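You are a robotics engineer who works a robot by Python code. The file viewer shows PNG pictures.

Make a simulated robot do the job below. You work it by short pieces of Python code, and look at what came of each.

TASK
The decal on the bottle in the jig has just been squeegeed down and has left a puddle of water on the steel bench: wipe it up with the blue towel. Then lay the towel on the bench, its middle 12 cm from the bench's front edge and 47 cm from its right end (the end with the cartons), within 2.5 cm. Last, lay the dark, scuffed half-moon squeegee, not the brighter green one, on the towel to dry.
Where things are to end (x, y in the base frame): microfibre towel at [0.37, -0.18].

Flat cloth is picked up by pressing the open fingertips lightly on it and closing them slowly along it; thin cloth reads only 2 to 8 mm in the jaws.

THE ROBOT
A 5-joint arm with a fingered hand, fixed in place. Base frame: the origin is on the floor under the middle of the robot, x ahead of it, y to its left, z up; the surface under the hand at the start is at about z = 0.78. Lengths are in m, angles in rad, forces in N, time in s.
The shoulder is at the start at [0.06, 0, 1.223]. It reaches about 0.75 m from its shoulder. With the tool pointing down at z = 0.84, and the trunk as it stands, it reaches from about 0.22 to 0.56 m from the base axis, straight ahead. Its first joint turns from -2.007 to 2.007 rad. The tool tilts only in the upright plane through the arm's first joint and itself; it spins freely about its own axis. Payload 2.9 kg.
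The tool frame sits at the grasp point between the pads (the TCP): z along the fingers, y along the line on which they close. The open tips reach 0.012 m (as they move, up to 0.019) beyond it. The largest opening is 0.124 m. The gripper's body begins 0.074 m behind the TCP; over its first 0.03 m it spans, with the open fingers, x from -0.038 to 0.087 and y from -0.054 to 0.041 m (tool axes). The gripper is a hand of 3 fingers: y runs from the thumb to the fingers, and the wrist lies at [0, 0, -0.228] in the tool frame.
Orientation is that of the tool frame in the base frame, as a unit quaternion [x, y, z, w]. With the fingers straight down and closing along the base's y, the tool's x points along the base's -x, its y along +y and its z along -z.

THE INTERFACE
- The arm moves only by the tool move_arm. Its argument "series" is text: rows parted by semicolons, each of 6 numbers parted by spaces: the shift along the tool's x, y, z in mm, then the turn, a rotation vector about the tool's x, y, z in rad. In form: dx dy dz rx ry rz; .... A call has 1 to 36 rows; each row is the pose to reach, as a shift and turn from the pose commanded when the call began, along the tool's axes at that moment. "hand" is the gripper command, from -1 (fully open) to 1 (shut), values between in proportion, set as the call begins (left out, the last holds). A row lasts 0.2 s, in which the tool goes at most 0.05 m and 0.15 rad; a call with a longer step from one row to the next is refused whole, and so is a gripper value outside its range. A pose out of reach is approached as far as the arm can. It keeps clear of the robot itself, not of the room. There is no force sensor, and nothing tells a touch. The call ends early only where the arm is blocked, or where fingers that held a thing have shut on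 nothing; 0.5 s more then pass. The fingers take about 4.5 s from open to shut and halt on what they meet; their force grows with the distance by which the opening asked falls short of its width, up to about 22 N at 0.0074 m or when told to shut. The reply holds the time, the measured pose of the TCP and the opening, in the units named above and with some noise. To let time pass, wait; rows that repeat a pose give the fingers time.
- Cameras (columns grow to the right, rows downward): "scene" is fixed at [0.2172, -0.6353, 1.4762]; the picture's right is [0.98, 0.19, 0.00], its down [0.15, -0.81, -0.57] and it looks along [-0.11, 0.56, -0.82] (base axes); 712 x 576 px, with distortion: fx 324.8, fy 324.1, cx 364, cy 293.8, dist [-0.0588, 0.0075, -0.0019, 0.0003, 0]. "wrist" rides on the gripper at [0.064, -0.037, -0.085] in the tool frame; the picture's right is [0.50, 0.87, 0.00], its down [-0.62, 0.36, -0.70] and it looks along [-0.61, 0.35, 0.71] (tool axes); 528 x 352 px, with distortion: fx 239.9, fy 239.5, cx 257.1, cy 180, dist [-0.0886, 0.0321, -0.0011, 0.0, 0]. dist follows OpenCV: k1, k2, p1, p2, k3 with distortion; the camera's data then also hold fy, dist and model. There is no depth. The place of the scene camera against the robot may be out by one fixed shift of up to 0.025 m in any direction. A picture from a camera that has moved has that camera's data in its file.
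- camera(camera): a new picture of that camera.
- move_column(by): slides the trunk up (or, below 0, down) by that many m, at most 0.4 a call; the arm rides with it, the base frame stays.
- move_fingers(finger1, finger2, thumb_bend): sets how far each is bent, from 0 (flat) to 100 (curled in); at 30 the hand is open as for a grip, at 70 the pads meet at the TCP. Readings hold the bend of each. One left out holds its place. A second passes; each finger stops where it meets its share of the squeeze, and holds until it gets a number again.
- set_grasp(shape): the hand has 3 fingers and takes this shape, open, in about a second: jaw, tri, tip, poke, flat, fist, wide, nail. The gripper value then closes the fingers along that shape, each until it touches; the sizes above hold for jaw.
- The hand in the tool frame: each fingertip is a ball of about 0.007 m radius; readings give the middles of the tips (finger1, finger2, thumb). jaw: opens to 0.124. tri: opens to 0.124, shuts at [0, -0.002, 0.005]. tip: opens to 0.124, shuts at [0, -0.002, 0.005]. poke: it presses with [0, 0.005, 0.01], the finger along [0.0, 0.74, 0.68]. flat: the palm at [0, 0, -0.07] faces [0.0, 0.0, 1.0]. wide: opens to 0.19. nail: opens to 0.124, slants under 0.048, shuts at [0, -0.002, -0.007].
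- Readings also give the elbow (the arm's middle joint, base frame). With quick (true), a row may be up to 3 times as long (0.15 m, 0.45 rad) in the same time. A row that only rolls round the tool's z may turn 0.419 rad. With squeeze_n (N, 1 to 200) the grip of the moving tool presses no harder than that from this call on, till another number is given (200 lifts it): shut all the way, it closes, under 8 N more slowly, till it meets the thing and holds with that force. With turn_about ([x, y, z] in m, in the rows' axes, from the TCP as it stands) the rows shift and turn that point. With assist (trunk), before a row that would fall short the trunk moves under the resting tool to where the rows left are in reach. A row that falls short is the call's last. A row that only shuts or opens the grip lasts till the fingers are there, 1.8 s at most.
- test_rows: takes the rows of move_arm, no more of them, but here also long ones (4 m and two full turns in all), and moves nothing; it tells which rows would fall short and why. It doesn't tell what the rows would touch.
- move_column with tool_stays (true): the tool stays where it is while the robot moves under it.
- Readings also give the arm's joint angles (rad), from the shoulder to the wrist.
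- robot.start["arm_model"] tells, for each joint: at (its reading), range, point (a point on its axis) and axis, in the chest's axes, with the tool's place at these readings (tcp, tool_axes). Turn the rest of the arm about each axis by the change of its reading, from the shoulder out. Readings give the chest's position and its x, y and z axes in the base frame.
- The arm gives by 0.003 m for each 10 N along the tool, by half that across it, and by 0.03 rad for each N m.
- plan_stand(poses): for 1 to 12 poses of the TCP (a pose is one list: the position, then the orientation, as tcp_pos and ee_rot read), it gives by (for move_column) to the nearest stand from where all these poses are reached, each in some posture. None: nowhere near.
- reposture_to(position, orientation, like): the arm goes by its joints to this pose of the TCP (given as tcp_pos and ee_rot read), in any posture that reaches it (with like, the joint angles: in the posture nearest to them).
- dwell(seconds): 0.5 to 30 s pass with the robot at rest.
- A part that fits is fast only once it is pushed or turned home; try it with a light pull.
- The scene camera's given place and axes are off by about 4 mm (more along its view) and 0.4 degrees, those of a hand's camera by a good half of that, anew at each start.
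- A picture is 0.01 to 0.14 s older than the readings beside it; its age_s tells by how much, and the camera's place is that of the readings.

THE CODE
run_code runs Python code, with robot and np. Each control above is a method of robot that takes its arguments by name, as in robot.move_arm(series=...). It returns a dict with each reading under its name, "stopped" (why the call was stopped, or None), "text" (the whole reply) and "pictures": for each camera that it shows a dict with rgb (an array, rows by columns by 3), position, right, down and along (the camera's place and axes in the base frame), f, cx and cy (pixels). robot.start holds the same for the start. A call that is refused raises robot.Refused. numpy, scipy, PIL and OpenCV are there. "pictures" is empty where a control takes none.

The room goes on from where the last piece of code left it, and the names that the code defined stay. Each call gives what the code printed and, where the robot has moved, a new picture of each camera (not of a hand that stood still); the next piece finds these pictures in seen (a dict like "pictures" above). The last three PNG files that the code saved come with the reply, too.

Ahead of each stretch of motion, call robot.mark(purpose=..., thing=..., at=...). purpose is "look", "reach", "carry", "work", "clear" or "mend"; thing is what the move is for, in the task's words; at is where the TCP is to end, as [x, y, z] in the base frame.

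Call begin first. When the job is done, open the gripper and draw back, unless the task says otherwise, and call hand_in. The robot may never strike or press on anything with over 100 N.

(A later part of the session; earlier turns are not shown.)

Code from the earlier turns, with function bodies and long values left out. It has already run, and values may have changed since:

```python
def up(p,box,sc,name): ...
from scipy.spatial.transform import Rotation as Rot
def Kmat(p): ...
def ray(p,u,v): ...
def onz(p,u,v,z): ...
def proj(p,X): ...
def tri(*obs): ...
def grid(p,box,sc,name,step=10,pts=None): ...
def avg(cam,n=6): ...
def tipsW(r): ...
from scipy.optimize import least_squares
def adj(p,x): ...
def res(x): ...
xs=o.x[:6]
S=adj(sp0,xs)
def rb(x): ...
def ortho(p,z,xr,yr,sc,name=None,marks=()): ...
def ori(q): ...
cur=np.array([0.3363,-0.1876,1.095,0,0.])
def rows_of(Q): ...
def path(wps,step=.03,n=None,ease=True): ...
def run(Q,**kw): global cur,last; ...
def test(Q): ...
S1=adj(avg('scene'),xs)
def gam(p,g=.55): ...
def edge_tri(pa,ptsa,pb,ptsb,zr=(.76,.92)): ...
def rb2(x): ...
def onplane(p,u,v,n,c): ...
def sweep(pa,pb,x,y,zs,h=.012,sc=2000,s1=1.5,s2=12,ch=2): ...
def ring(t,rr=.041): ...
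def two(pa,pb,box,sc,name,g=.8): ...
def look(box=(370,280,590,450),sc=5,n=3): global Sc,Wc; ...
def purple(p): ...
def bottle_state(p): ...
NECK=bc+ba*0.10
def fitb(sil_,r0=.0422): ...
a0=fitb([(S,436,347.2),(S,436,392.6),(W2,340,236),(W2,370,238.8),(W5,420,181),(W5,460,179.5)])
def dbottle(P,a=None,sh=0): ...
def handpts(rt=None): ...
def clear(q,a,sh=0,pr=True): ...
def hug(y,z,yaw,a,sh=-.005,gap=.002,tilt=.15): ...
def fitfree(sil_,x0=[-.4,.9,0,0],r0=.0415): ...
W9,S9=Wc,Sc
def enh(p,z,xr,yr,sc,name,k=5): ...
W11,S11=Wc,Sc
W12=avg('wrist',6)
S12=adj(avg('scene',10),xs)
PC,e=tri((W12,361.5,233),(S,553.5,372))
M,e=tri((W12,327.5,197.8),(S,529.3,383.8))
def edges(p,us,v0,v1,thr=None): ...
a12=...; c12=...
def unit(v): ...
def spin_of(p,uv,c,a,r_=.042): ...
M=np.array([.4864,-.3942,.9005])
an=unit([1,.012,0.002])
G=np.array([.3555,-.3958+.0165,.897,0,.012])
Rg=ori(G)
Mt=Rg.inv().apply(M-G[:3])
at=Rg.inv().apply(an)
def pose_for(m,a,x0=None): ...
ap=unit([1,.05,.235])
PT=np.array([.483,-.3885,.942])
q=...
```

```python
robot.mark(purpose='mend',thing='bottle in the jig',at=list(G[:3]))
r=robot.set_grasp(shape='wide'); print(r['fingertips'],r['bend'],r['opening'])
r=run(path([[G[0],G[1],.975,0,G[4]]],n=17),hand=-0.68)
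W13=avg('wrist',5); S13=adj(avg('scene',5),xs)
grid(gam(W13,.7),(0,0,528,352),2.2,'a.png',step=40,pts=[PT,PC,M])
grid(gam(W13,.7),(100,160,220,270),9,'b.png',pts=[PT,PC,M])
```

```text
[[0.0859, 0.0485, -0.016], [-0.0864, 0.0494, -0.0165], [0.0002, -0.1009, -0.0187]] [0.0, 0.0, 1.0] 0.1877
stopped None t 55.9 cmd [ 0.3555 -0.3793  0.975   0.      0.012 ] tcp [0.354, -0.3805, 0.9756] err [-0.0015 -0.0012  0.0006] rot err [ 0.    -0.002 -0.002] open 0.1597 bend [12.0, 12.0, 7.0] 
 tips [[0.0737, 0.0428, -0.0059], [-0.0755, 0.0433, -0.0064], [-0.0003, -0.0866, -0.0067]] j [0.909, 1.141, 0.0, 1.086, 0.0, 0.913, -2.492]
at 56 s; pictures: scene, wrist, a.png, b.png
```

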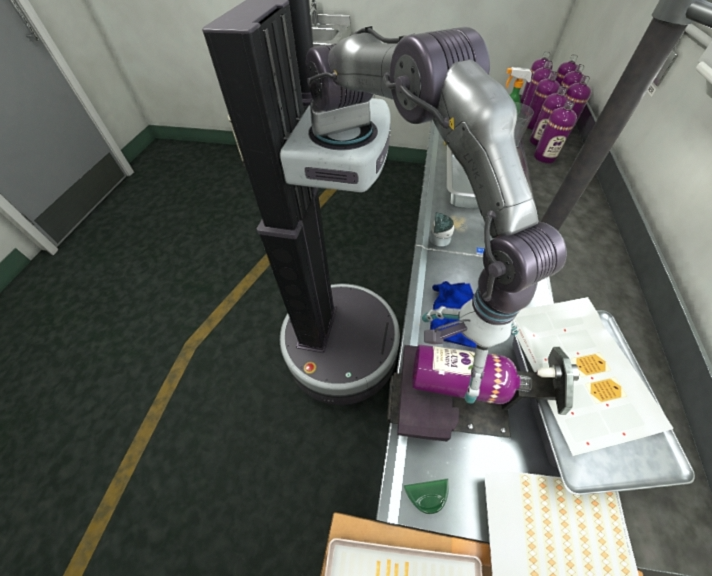

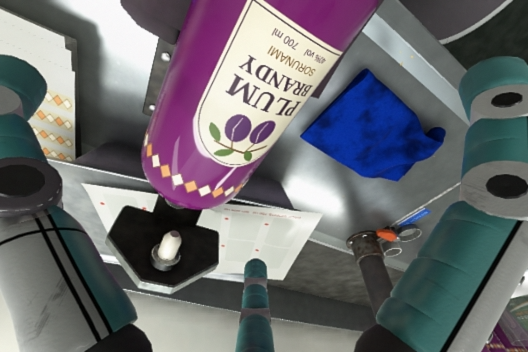

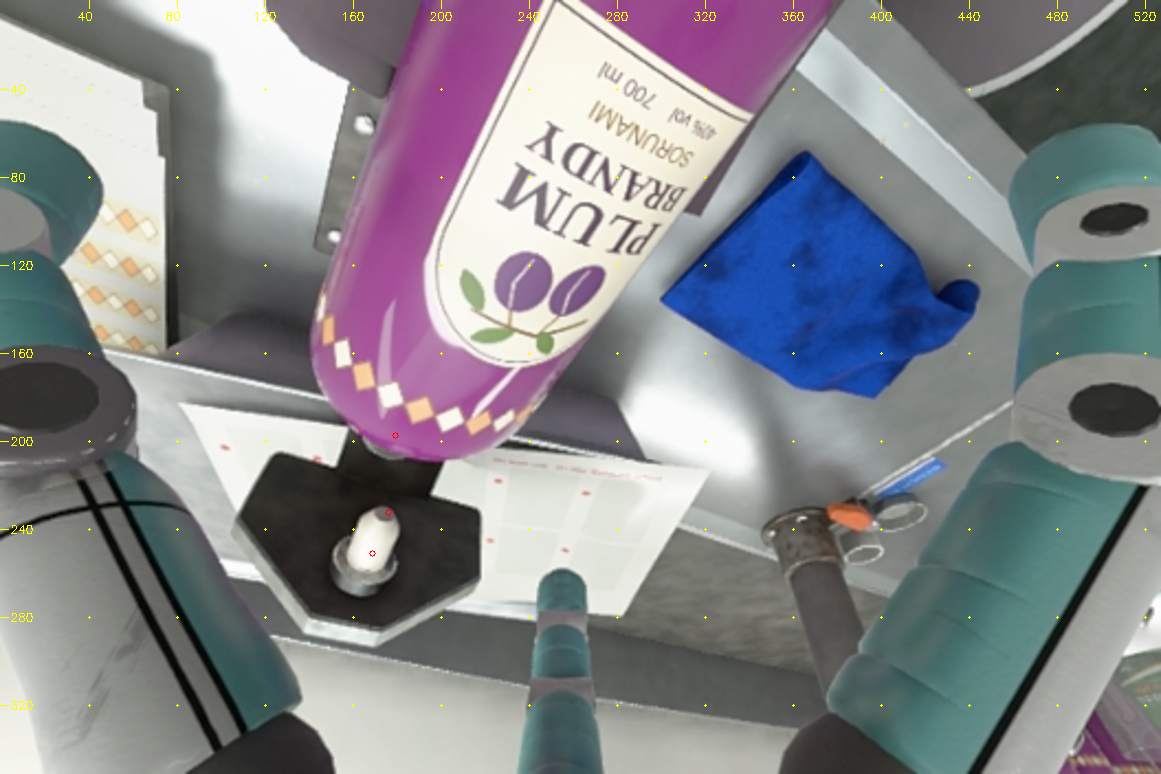

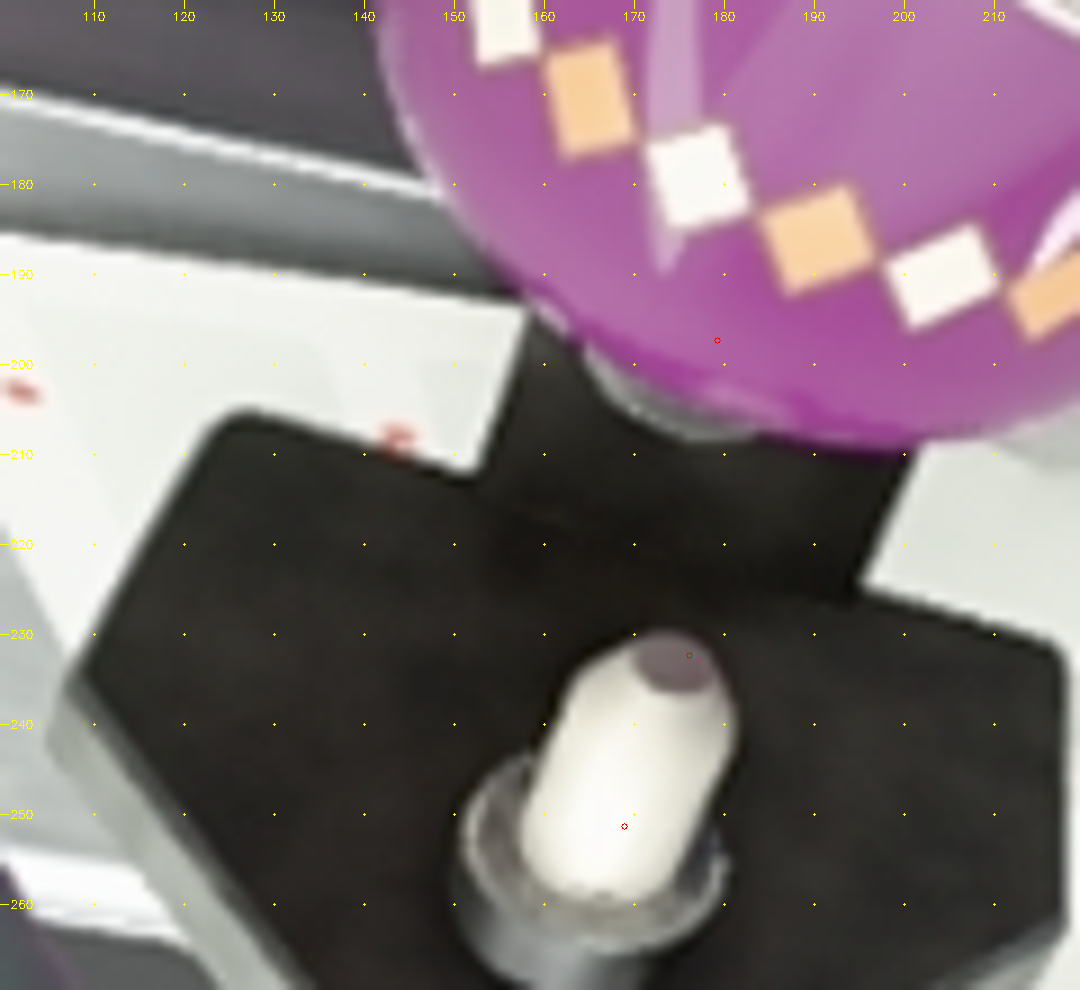

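```python
print(tri((W12,336.8,225),(S,536.8,372),(W13,174.5,233.2)),tri((W12,361,233.5),(S,553.5,372),(W13,165.3,253.7),(W9,420,215.5)))
print(tri((W12,336.8,225),(W13,174.5,233.2)),tri((W12,361,233.5),(W13,165.3,253.7),(W9,420,215.5)))
m=purple(W13)
sl=[]
for v in (10,30,100,120):
    idx=np.where(m[v,130:400]>14)[0]+130; print(v,idx.min(),idx.max()); sl.append((W13,idx.min()-.5,v))
    if v<40: sl.append((W13,idx.max()+.5,v))
c13,a13=fitfree(sl+[(W13,262,156),(W12,146,118.7),(W12,262,143.8),(W12,142,204.3),(W12,250,224.5),(S,425,344.5),(S,422,391),(S,487,352.5),(S,484,401.6)],r0=.043)
assert abs(c13[1]+.3952)<.003
robot.mark(purpose='mend',thing='bottle in the jig',at=list(G[:3]))
r=run(path([G],n=7),hand=-0.6)
W14=avg('wrist',3); r14=r
grid(gam(W14,.7),(0,0,528,352),2.2,'a.png',step=40)
```

```text
(array([ 0.4834, -0.3889,  0.942 ]), [0.0009099112743548114, 0.001266674581971729, 0.0010909783801594554]) (array([ 0.5091, -0.3876,  0.9494]), [0.0016312784792766263, 0.0015568910667966246, 0.002055794975483777, 0.0003247293232933862])
(array([ 0.485 , -0.3892,  0.9415]), [0.00046818972565264224, 0.000468189725652768]) (array([ 0.5103, -0.3881,  0.9491]), [0.0013988021837372266, 0.0014884538642131965, 0.0011347771036658782])
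10 187 374
30 180 358
100 157 200
120 151 249
[-0.3962  0.9011  0.0106  0.0032] [ 0.0006  0.      0.0009 -0.0003  0.0013  0.0013 -0.0007 -0.0003  0.002
 -0.0007 -0.0002  0.0001 -0.0012  0.0023  0.0002]
stopped None t 58.5 cmd [ 0.3555 -0.3793  0.897   0.      0.012 ] tcp [0.356, -0.3787, 0.8986] err [0.0005 0.0006 0.0016] rot err [ 0.    -0.002 -0.   ] open 0.1501 bend [16.0, 16.0, 10.0] 
 tips [[0.0713, 0.0411, -0.0038], [-0.0709, 0.041, -0.0035], [0.0, -0.0831, -0.0032]] j [0.908, 1.337, 0.0, 0.998, 0.0, 0.806, -2.491]
at 58 s; pictures: scene, wrist, a.png
```

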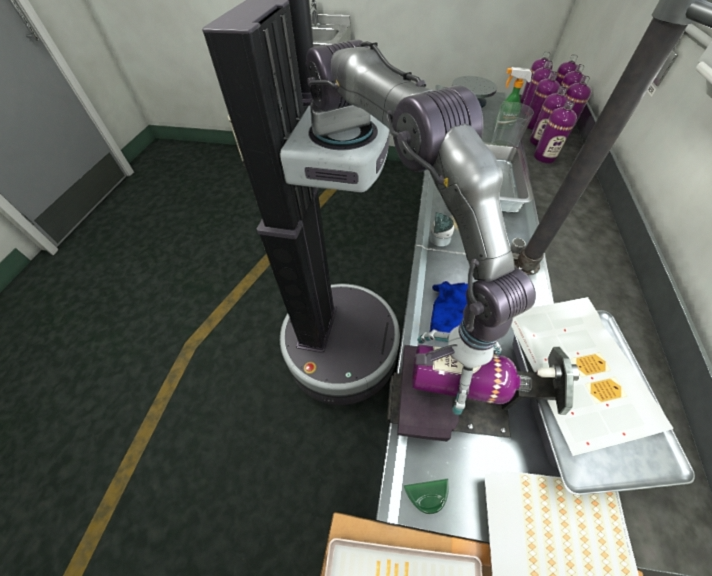

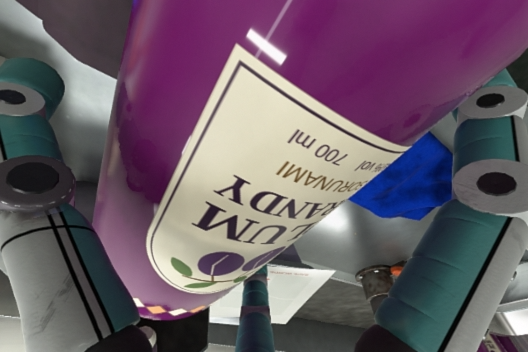

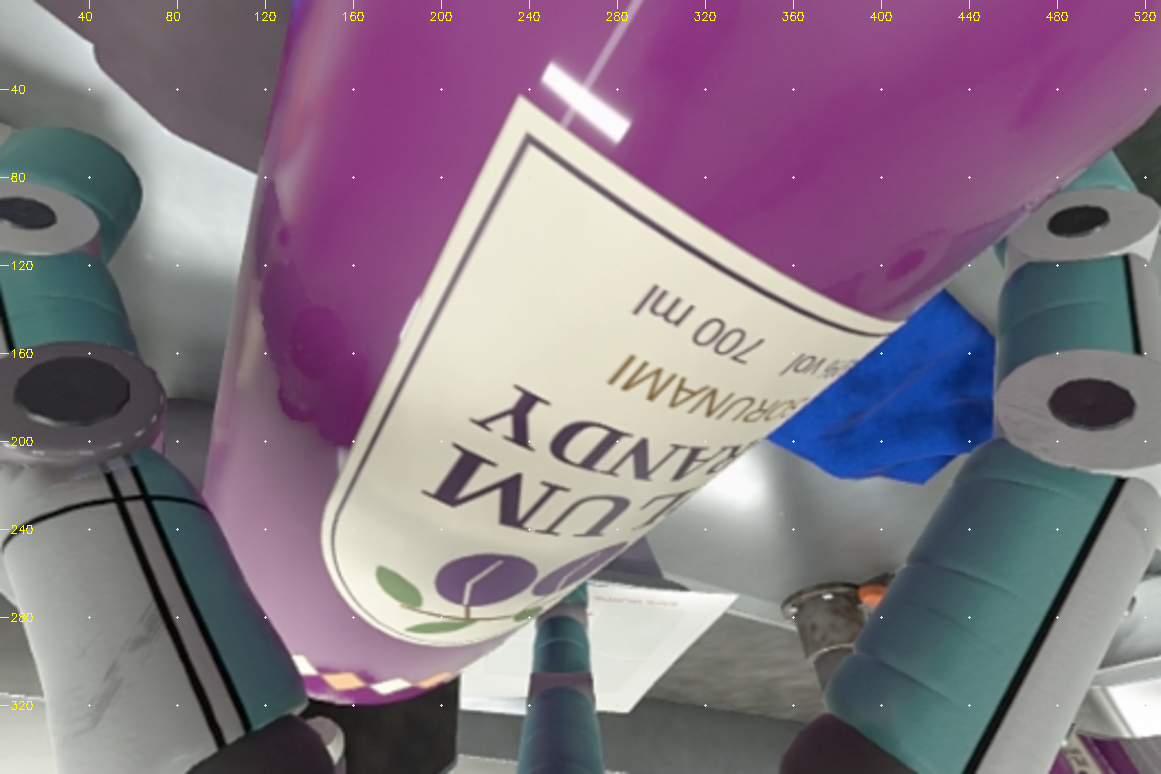

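```python
G2=G+[0,-.001,-.002,0,0]
r=run(path([G2],n=5,ease=False),hand=1)
W15=avg('wrist',3); S15=adj(avg('scene',6),xs); r15=r
grid(gam(W15,.7),(0,0,528,352),2.2,'a.png',step=40)
two(S12,S15,(400,335,580,420),6,'b.png')
```

```text
stopped None t 62.0 cmd [ 0.3555 -0.3803  0.895   0.      0.012 ] tcp [0.3542, -0.3789, 0.8978] err [-0.0013  0.0014  0.0028] rot err [ 0.    -0.002 -0.   ] open 0.0984 bend [42.0, 42.0, 36.0] 
 tips [[0.0431, 0.0252, 0.0067], [-0.0445, 0.025, 0.0047], [0.0007, -0.0654, 0.0037]] j [0.909, 1.342, 0.0, 0.99, 0.0, 0.81, -2.492]
at 62 s; pictures: scene, wrist, a.png, b.png
```

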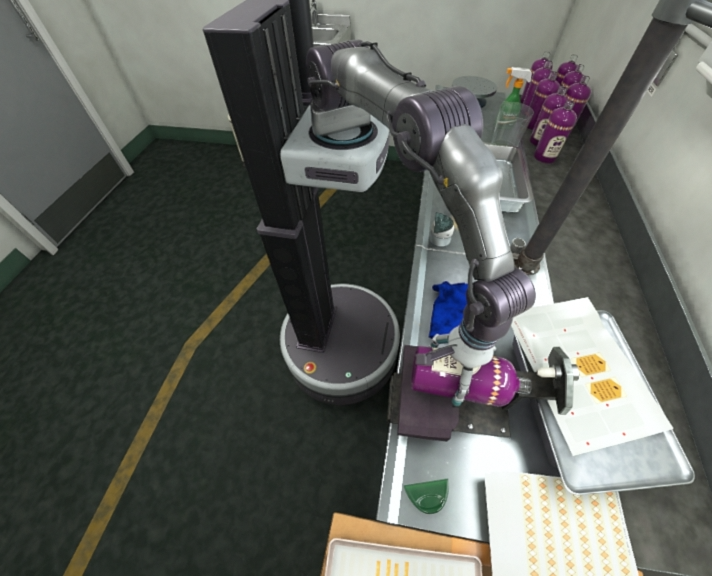

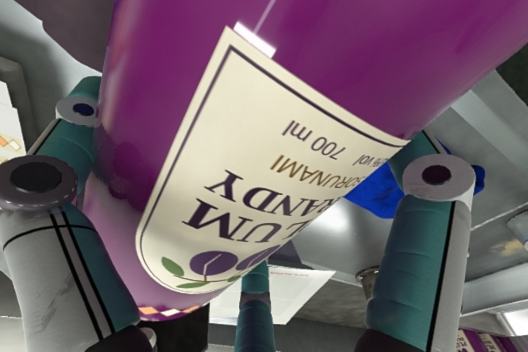

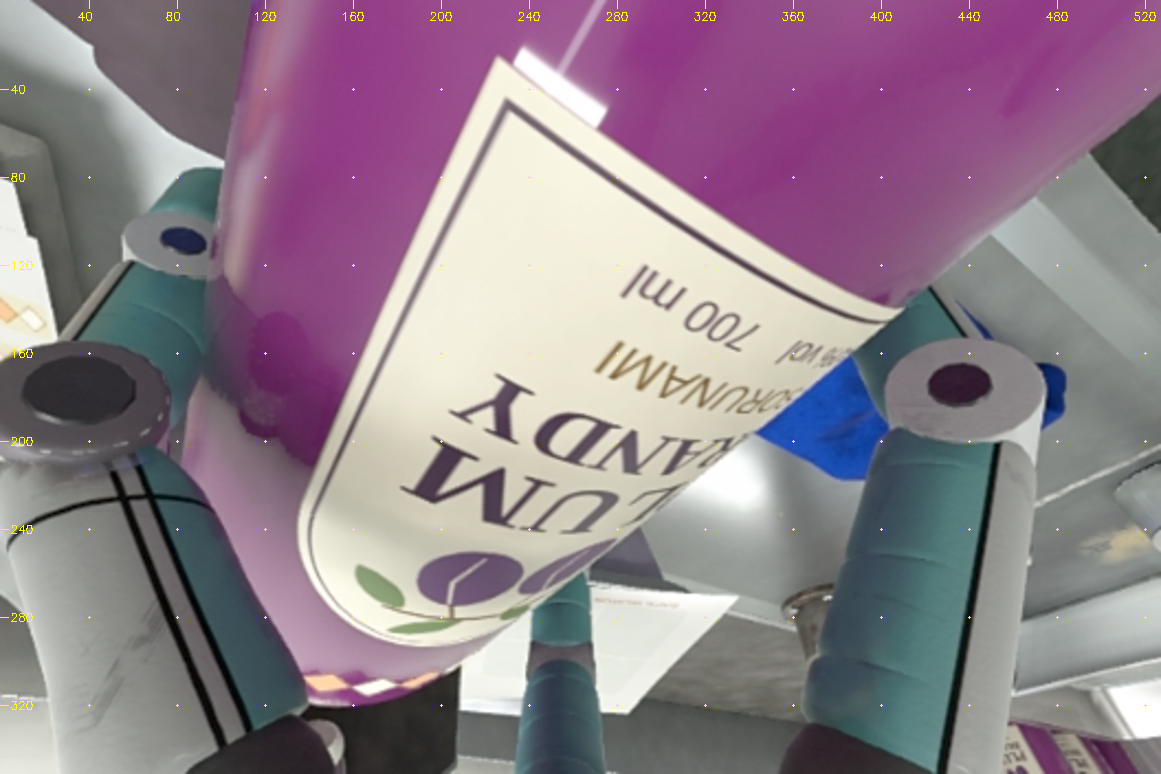

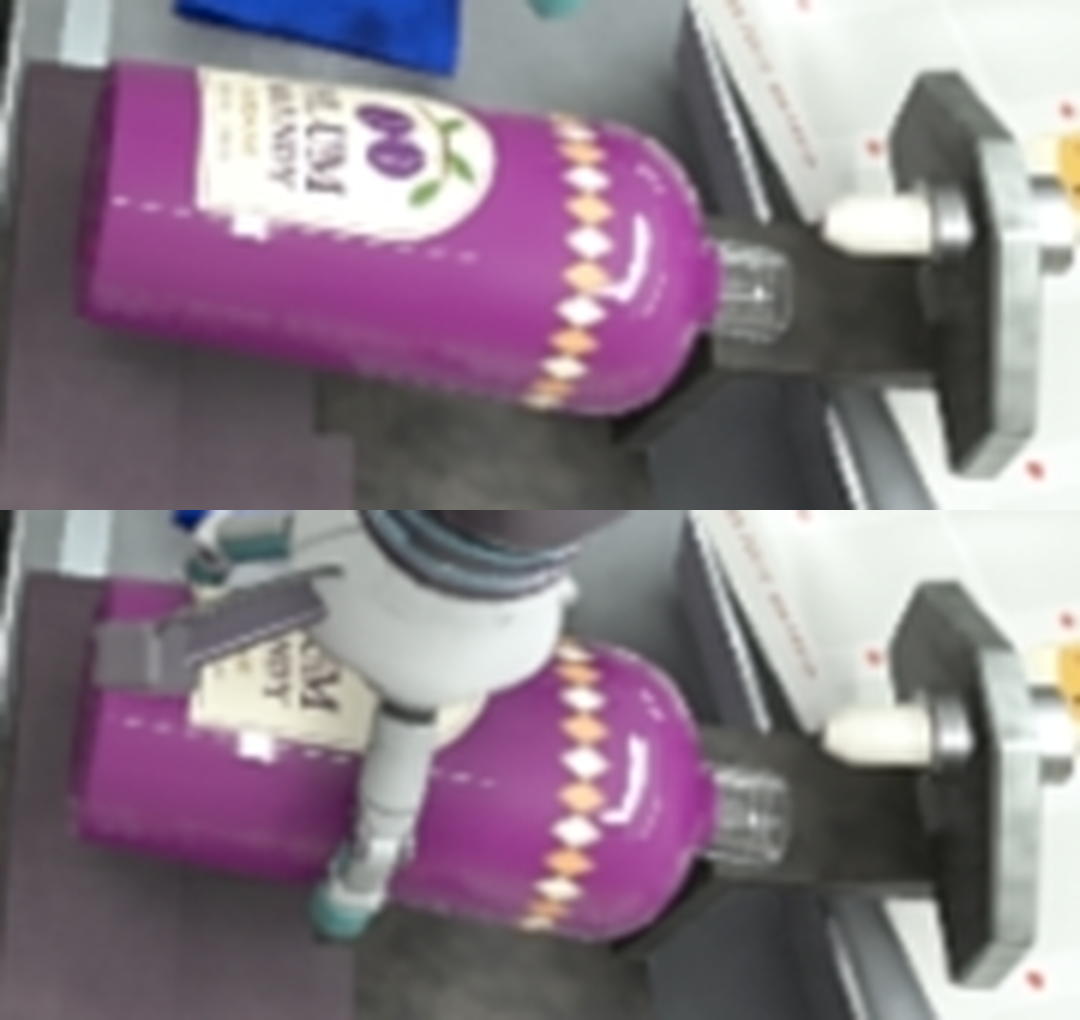

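```python
def meas(r): return np.array(r['tcp_pos']),Rot.from_quat(r['ee_rot'])
M=onz(S,528.7,385.8,.901); print(M)
tp,Rm=meas(r15); Mt=Rm.inv().apply(M-tp); at=Rm.inv().apply(unit([1,.006,.0])); print(Mt,at)
PT=np.array([.4838,-.389,.942]); ap=unit([1,.048,.25])
qa=pose_for(M+[-.007,.002,.012],[1,.01,.02]); qb=pose_for([.474,-.393,.928],[1,.03,.11]); qc=pose_for(PT-.010*ap+[0,0,.0015],[1,.045,.19])
print(qa,qb,qc)
Q=path([qa,qb,qc],n=12)
for q in Q: m_=ori(q).apply(Mt)+q[:3]; print(m_,m_-.213*ori(q).apply(at))
robot.mark(purpose='mend',thing='bottle in the jig',at=list(qc[:3]))
r=run(Q)
W16=avg('wrist',3); S16=adj(avg('scene',10),xs); r16=r
two(W15,W16,(0,0,528,352),1.6,'a.png')
tp,Rm=meas(r); Mw=tp+Rm.apply(Mt); print(Mw,Rm.apply(at))
grid(gam(S16,.8),(500,350,580,405),13,'b.png',pts=[Mw,PT])
```

```text
[ 0.4843 -0.399   0.901 ]
[-0.1298 -0.0217 -0.0029] [-1.    -0.006  0.002]
[ 0.3472 -0.3775  0.9066  0.0368  0.0157] [ 0.345  -0.3767  0.9074  0.1912  0.0276] [ 0.3473 -0.3758  0.9084  0.3247  0.0262]
[ 0.4815 -0.3989  0.905 ] [ 0.2686 -0.4005  0.9037]
[ 0.4776 -0.3972  0.9123] [ 0.2646 -0.3992  0.9086]
[ 0.4766 -0.3964  0.9152] [ 0.2637 -0.3991  0.9083]
[ 0.4758 -0.3956  0.9182] [ 0.2631 -0.3991  0.9076]
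[ 0.475  -0.3947  0.9215] [ 0.2626 -0.3992  0.9066]
[ 0.4744 -0.3938  0.9249] [ 0.2624 -0.3994  0.9056]
[ 0.474  -0.3929  0.9283] [ 0.2624 -0.3993  0.9046]
[ 0.4737 -0.3921  0.9316] [ 0.2626 -0.3992  0.9038]
[ 0.4737 -0.3913  0.9346] [ 0.2632 -0.3991  0.903 ]
[ 0.4738 -0.3906  0.9372] [ 0.2638 -0.399   0.9023]
[ 0.4739 -0.3899  0.9394] [ 0.2645 -0.3989  0.9018]
[ 0.4741 -0.3895  0.9411] [ 0.2651 -0.3989  0.9014]
stopped None t 64.9 cmd [ 0.3473 -0.3758  0.9084  0.3247  0.0262] tcp [0.3473, -0.3759, 0.9084] err [ 0.     -0.0001 -0.    ] rot err [-0.0003  0.0005 -0.0019] open 0.0986 bend [42.0, 42.0, 36.0] 
 tips [[0.0432, 0.0244, 0.0068], [-0.0445, 0.025, 0.0047], [-0.0007, -0.0657, 0.003]] j [0.916, 1.124, 0.0, 1.611, 0.0, 0.082, -2.513]
[ 0.4741 -0.3898  0.941 ] [0.9816 0.0423 0.186 ]
at 65 s; pictures: scene, wrist, a.png, b.png
```

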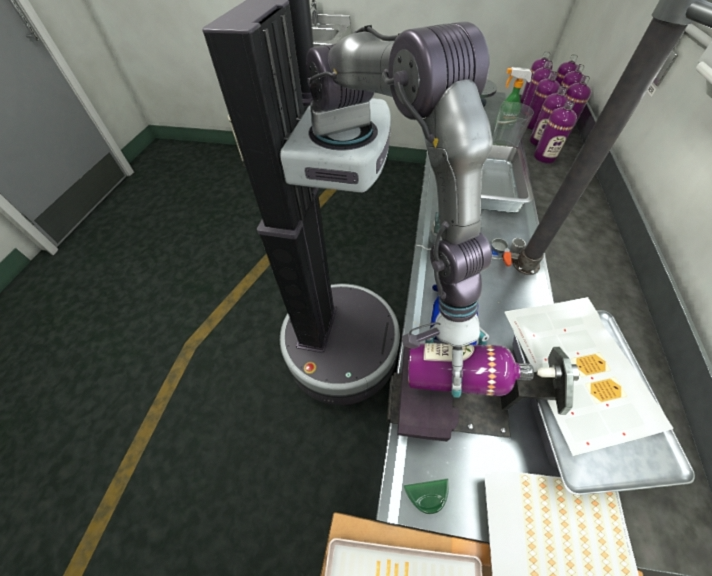

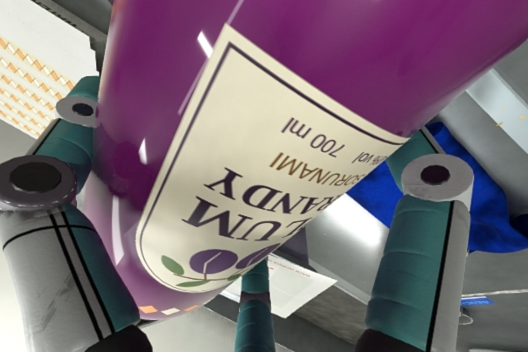

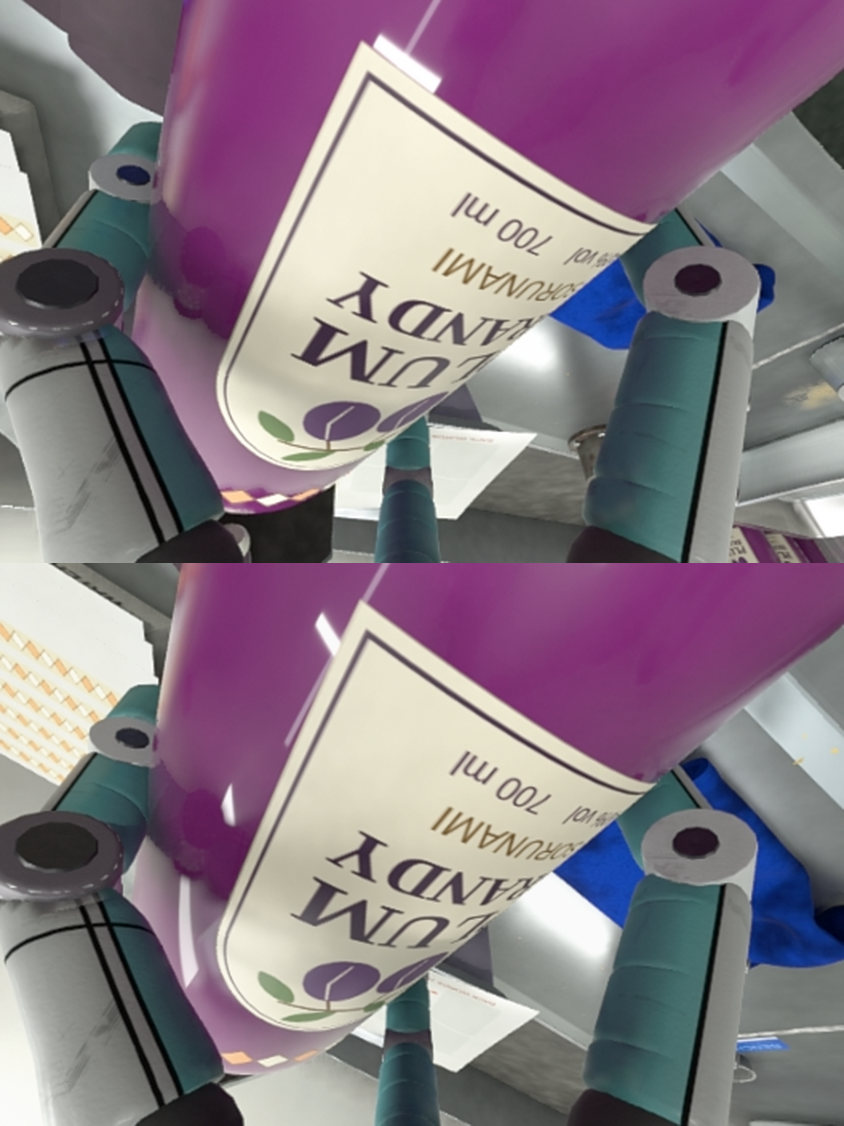

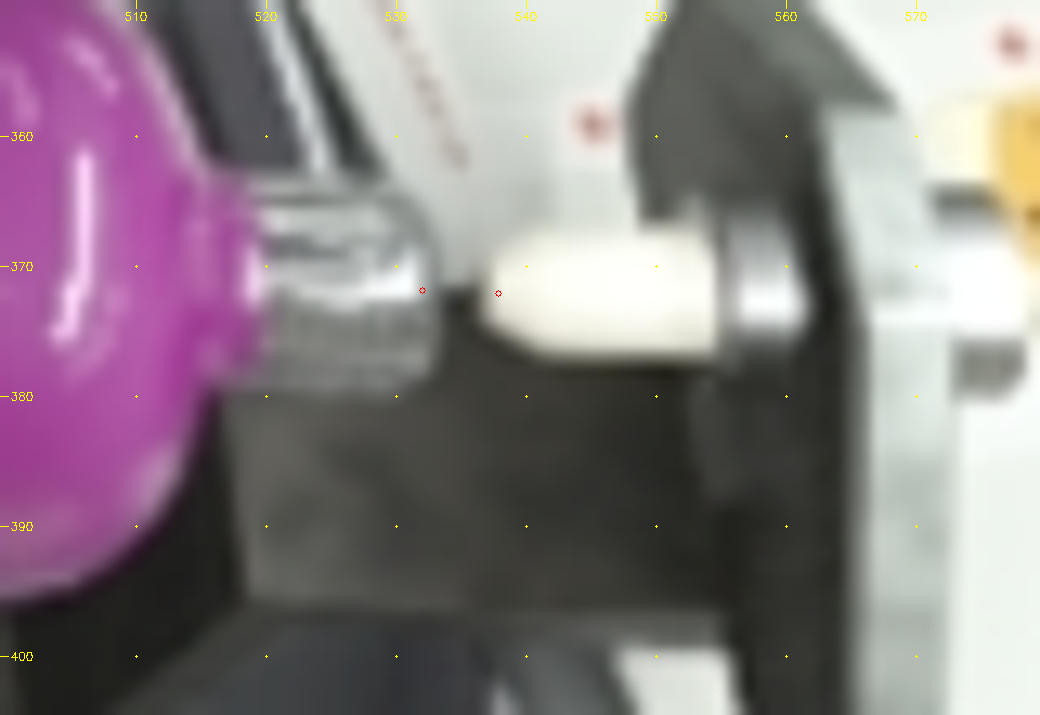

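```python
q1=pose_for(PT+.013*ap,[1,.045,.22])
robot.mark(purpose='mend',thing='bottle in the jig',at=list(q1[:3]))
r=run(path([q1],n=6)); print(r['chest position'])
S17=adj(avg('scene',6),xs); tp,Rm=meas(r); Mw=tp+Rm.apply(Mt); print(Mw,Rm.apply(at))
two(S1,S17,(500,350,585,395),12,'a.png')
```

```text
stopped None t 66.5 cmd [ 0.3706 -0.3748  0.9086  0.3531  0.0207] tcp [0.371, -0.3741, 0.9084] err [ 0.0004  0.0007 -0.0002] rot err [0.0027 0.0018 0.0037] open 0.0986 bend [42.0, 42.0, 36.0] 
 tips [[0.0432, 0.0244, 0.0068], [-0.0445, 0.025, 0.0047], [-0.0007, -0.0657, 0.003]] j [0.878, 1.141, 0.0, 1.566, 0.0, 0.084, -2.473]
[0.0011, -0.0016, 1.2226]
[ 0.4969 -0.3873  0.9447] [0.9759 0.047  0.213 ]
at 66 s; pictures: scene, wrist, a.png
```

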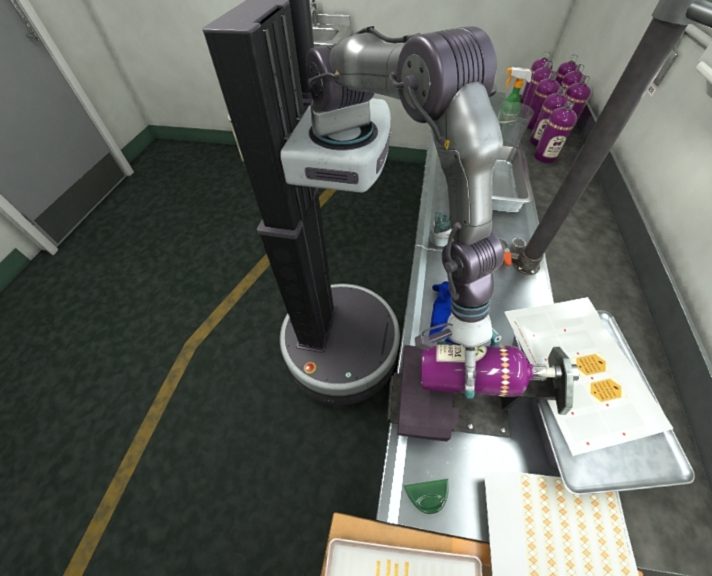

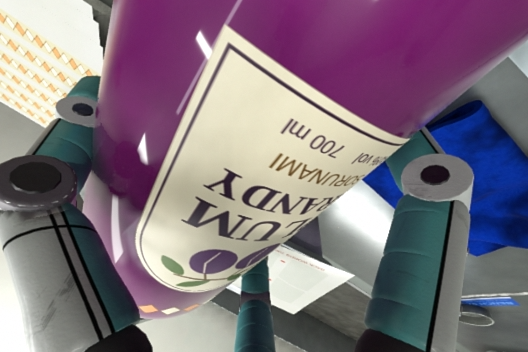

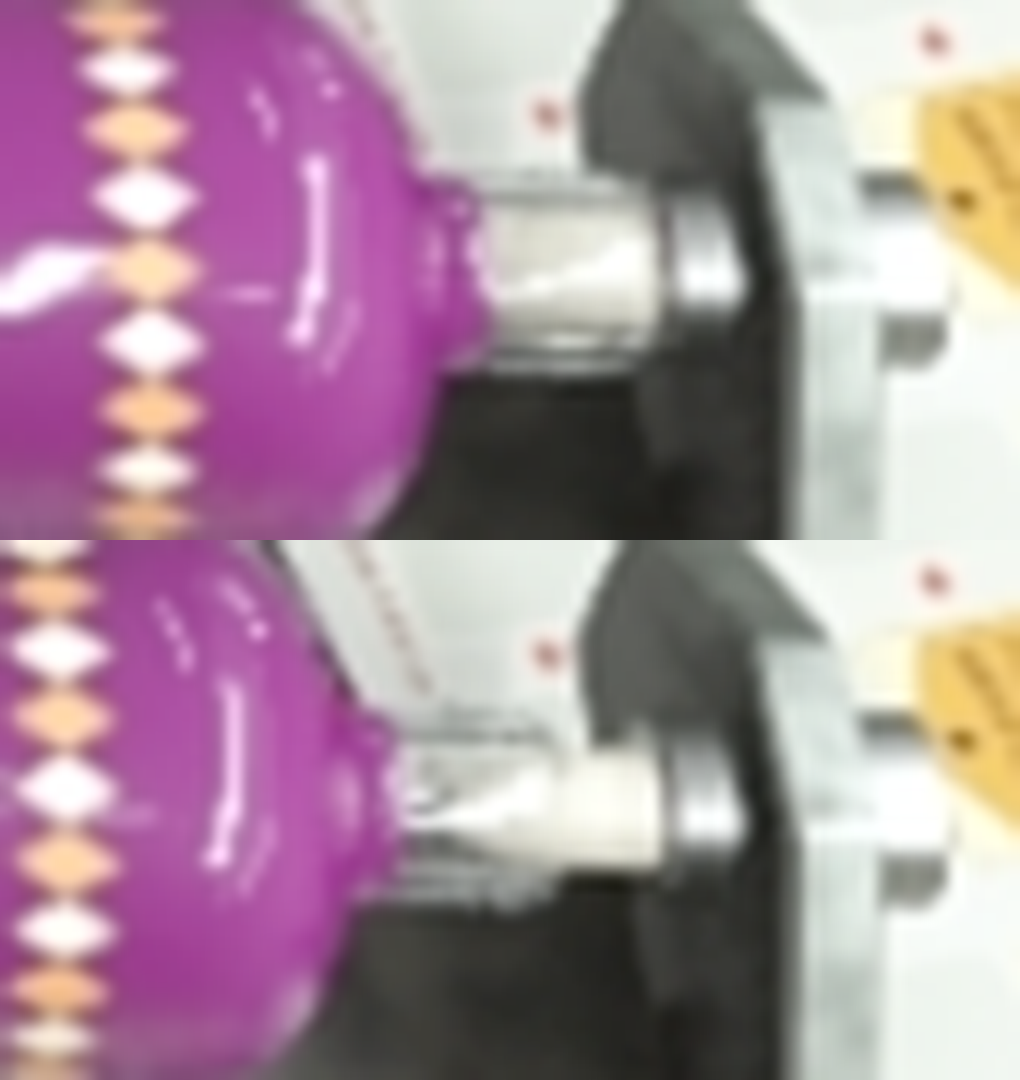

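```python
q2=pose_for(PT+.0253*ap,[1,.04,.265])
robot.mark(purpose='mend',thing='bottle in the jig',at=list(q2[:3]))
r=run(path([q2],n=6)); print(r['chest position'])
S18=adj(avg('scene',6),xs); W18=avg('wrist',2); tp,Rm=meas(r); Mw=tp+Rm.apply(Mt); print(Mw,Rm.apply(at))
two(S1,S18,(400,335,585,405),6.5,'a.png')
two(W16,W18,(0,0,528,352),1.4,'b.png')
```

```text
stopped None t 68.7 cmd [ 0.3845 -0.3738  0.9057  0.4043  0.0053] tcp [0.3851, -0.3738, 0.9062] err [0.0006 0.     0.0005] rot err [0.0013 0.0052 0.0063] open 0.0985 bend [42.0, 42.0, 36.0] 
 tips [[0.0432, 0.0244, 0.0068], [-0.0432, 0.0253, 0.0054], [-0.0007, -0.0657, 0.003]] j [0.857, 1.162, 0.0, 1.562, 0.0, 0.016, -2.436]
[0.0012, -0.0014, 1.2226]
[ 0.5093 -0.3871  0.948 ] [0.967  0.0444 0.251 ]
at 69 s; pictures: scene, wrist, a.png, b.png
```

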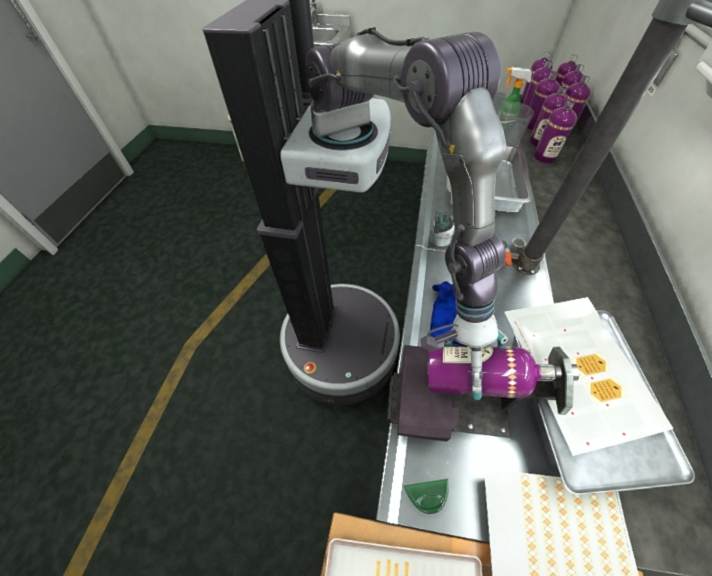

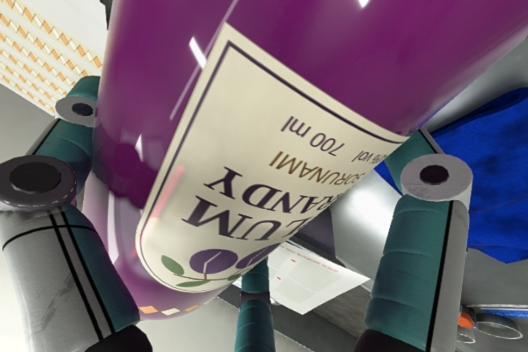

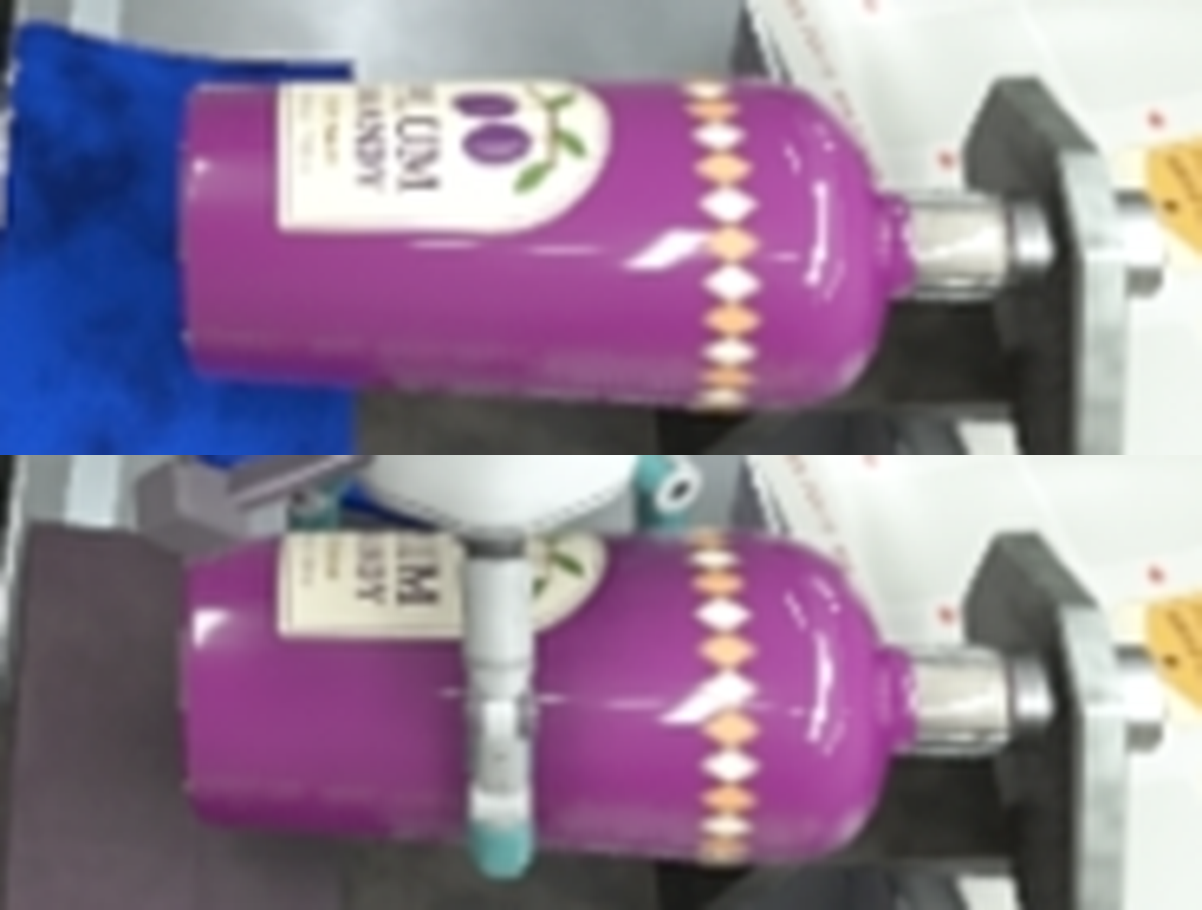

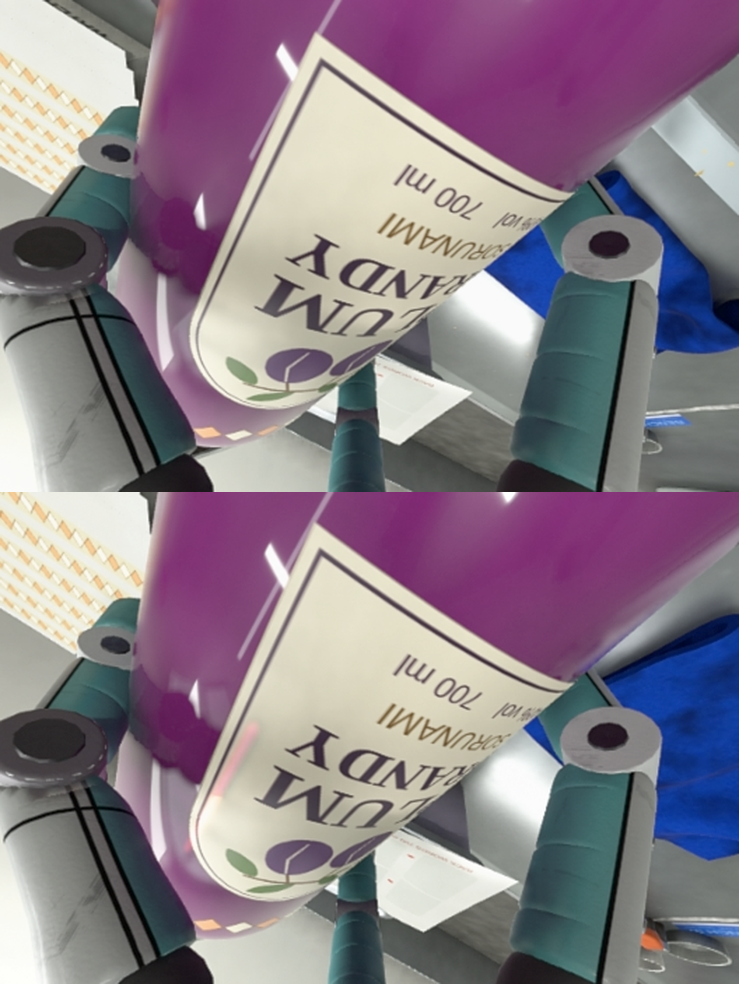

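```python
robot.mark(purpose='clear',thing='bottle in the jig',at=list(cur[:3]))
r=run(np.array([cur]),hand=-0.62)
S19=adj(avg('scene',8),xs); W19=avg('wrist',2)
two(S1,S19,(400,335,585,405),6.5,'a.png')
```

```text
stopped None t 70.3 cmd [ 0.3845 -0.3738  0.9057  0.4043  0.0053] tcp [0.384, -0.3744, 0.9052] err [-0.0005 -0.0006 -0.0005] rot err [0.0002 0.0004 0.0008] open 0.1551 bend [14.0, 15.0, 9.0] 
 tips [[0.0736, 0.0418, -0.0047], [-0.0723, 0.0419, -0.0054], [-0.0007, -0.0848, -0.0047]] j [0.859, 1.162, 0.0, 1.564, 0.0, 0.01, -2.436]
at 70 s; pictures: scene, wrist, a.png
```

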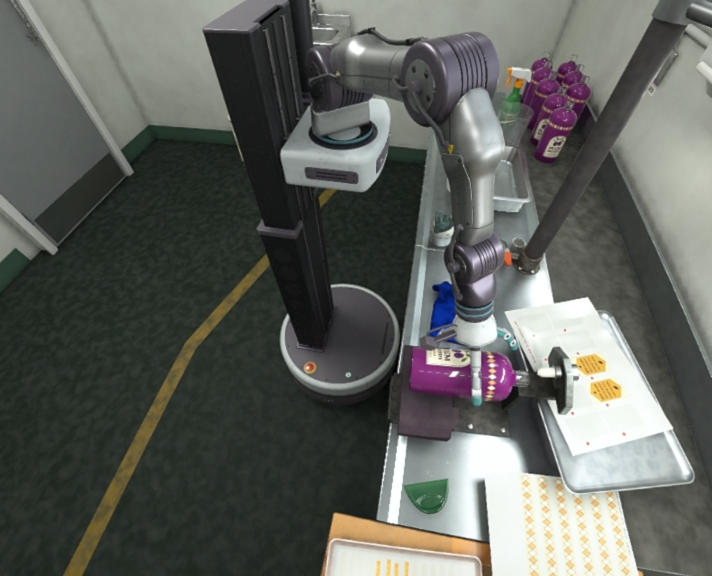

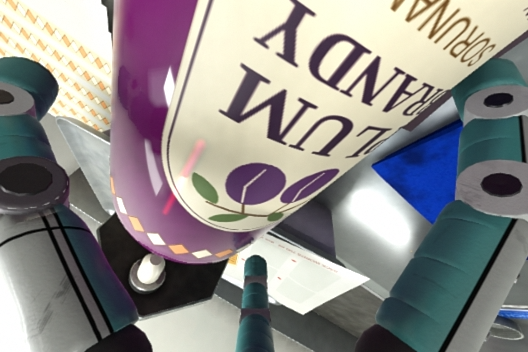

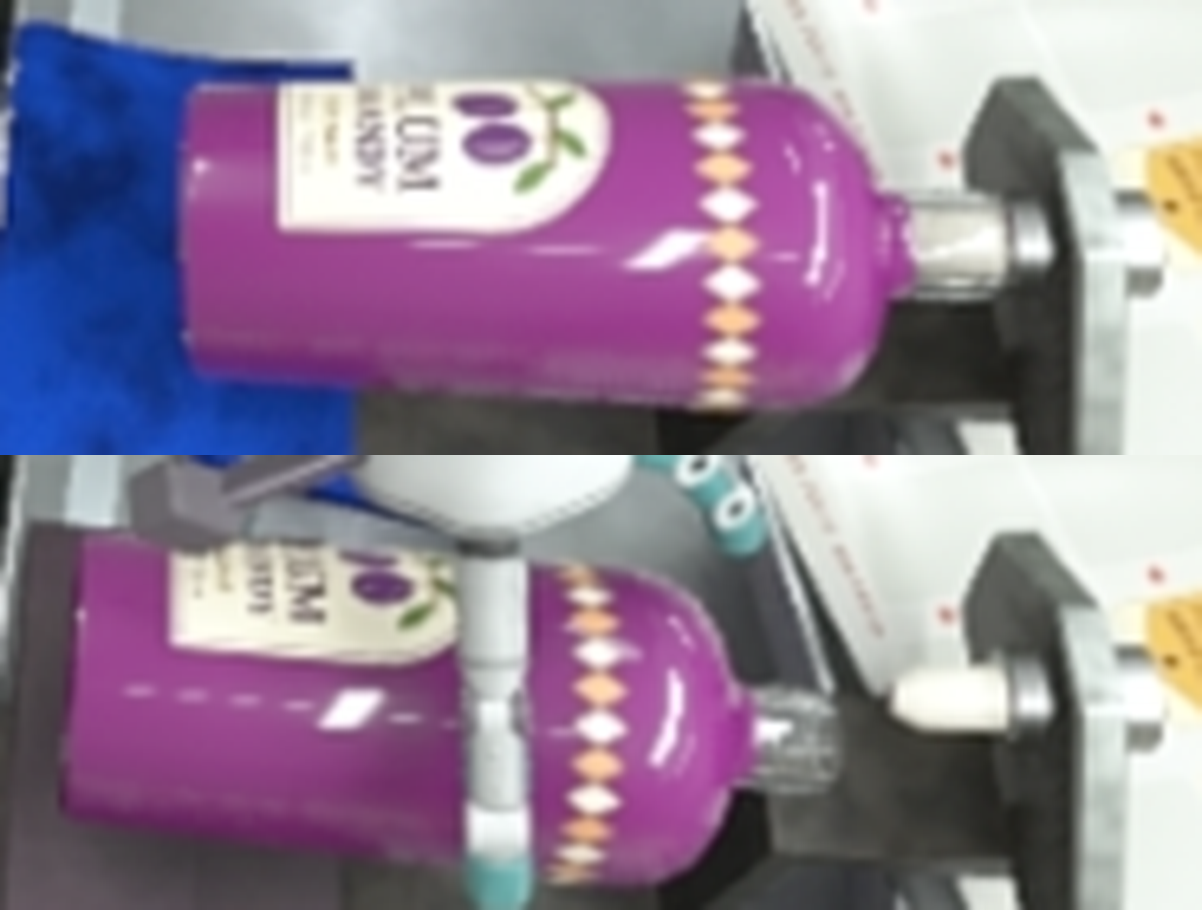

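```python
W19=avg('wrist',6); S19=adj(avg('scene',10),xs); r19=last
m=purple(W19)
for v in (10,60,110): 
    idx=np.where(m[v,90:528]>14)[0]+90; print(v,idx.min(),idx.max())
print(edges(S19,[417,421,440,460,484,488],335,415))
grid(gam(W19,.7),(0,0,528,352),2.4,'a.png',step=20)
grid(gam(S19,.7),(395,335,560,420),8,'b.png')
grid(gam(W11,.5),(130,255,330,352),6.5,'c.png')
```

```text
10 116 306
60 117 378
110 114 303
[(417, np.float64(346.5), np.float64(392.5)), (421, np.float64(346.5), np.float64(393.5)), (440, np.float64(364.5), np.float64(395.5)), (460, np.float64(351.5), np.float64(397.5)), (484, np.float64(351.5), np.float64(399.5)), (488, np.float64(354.5), np.float64(394.5))]
at 70 s; pictures: a.png, b.png, c.png
```

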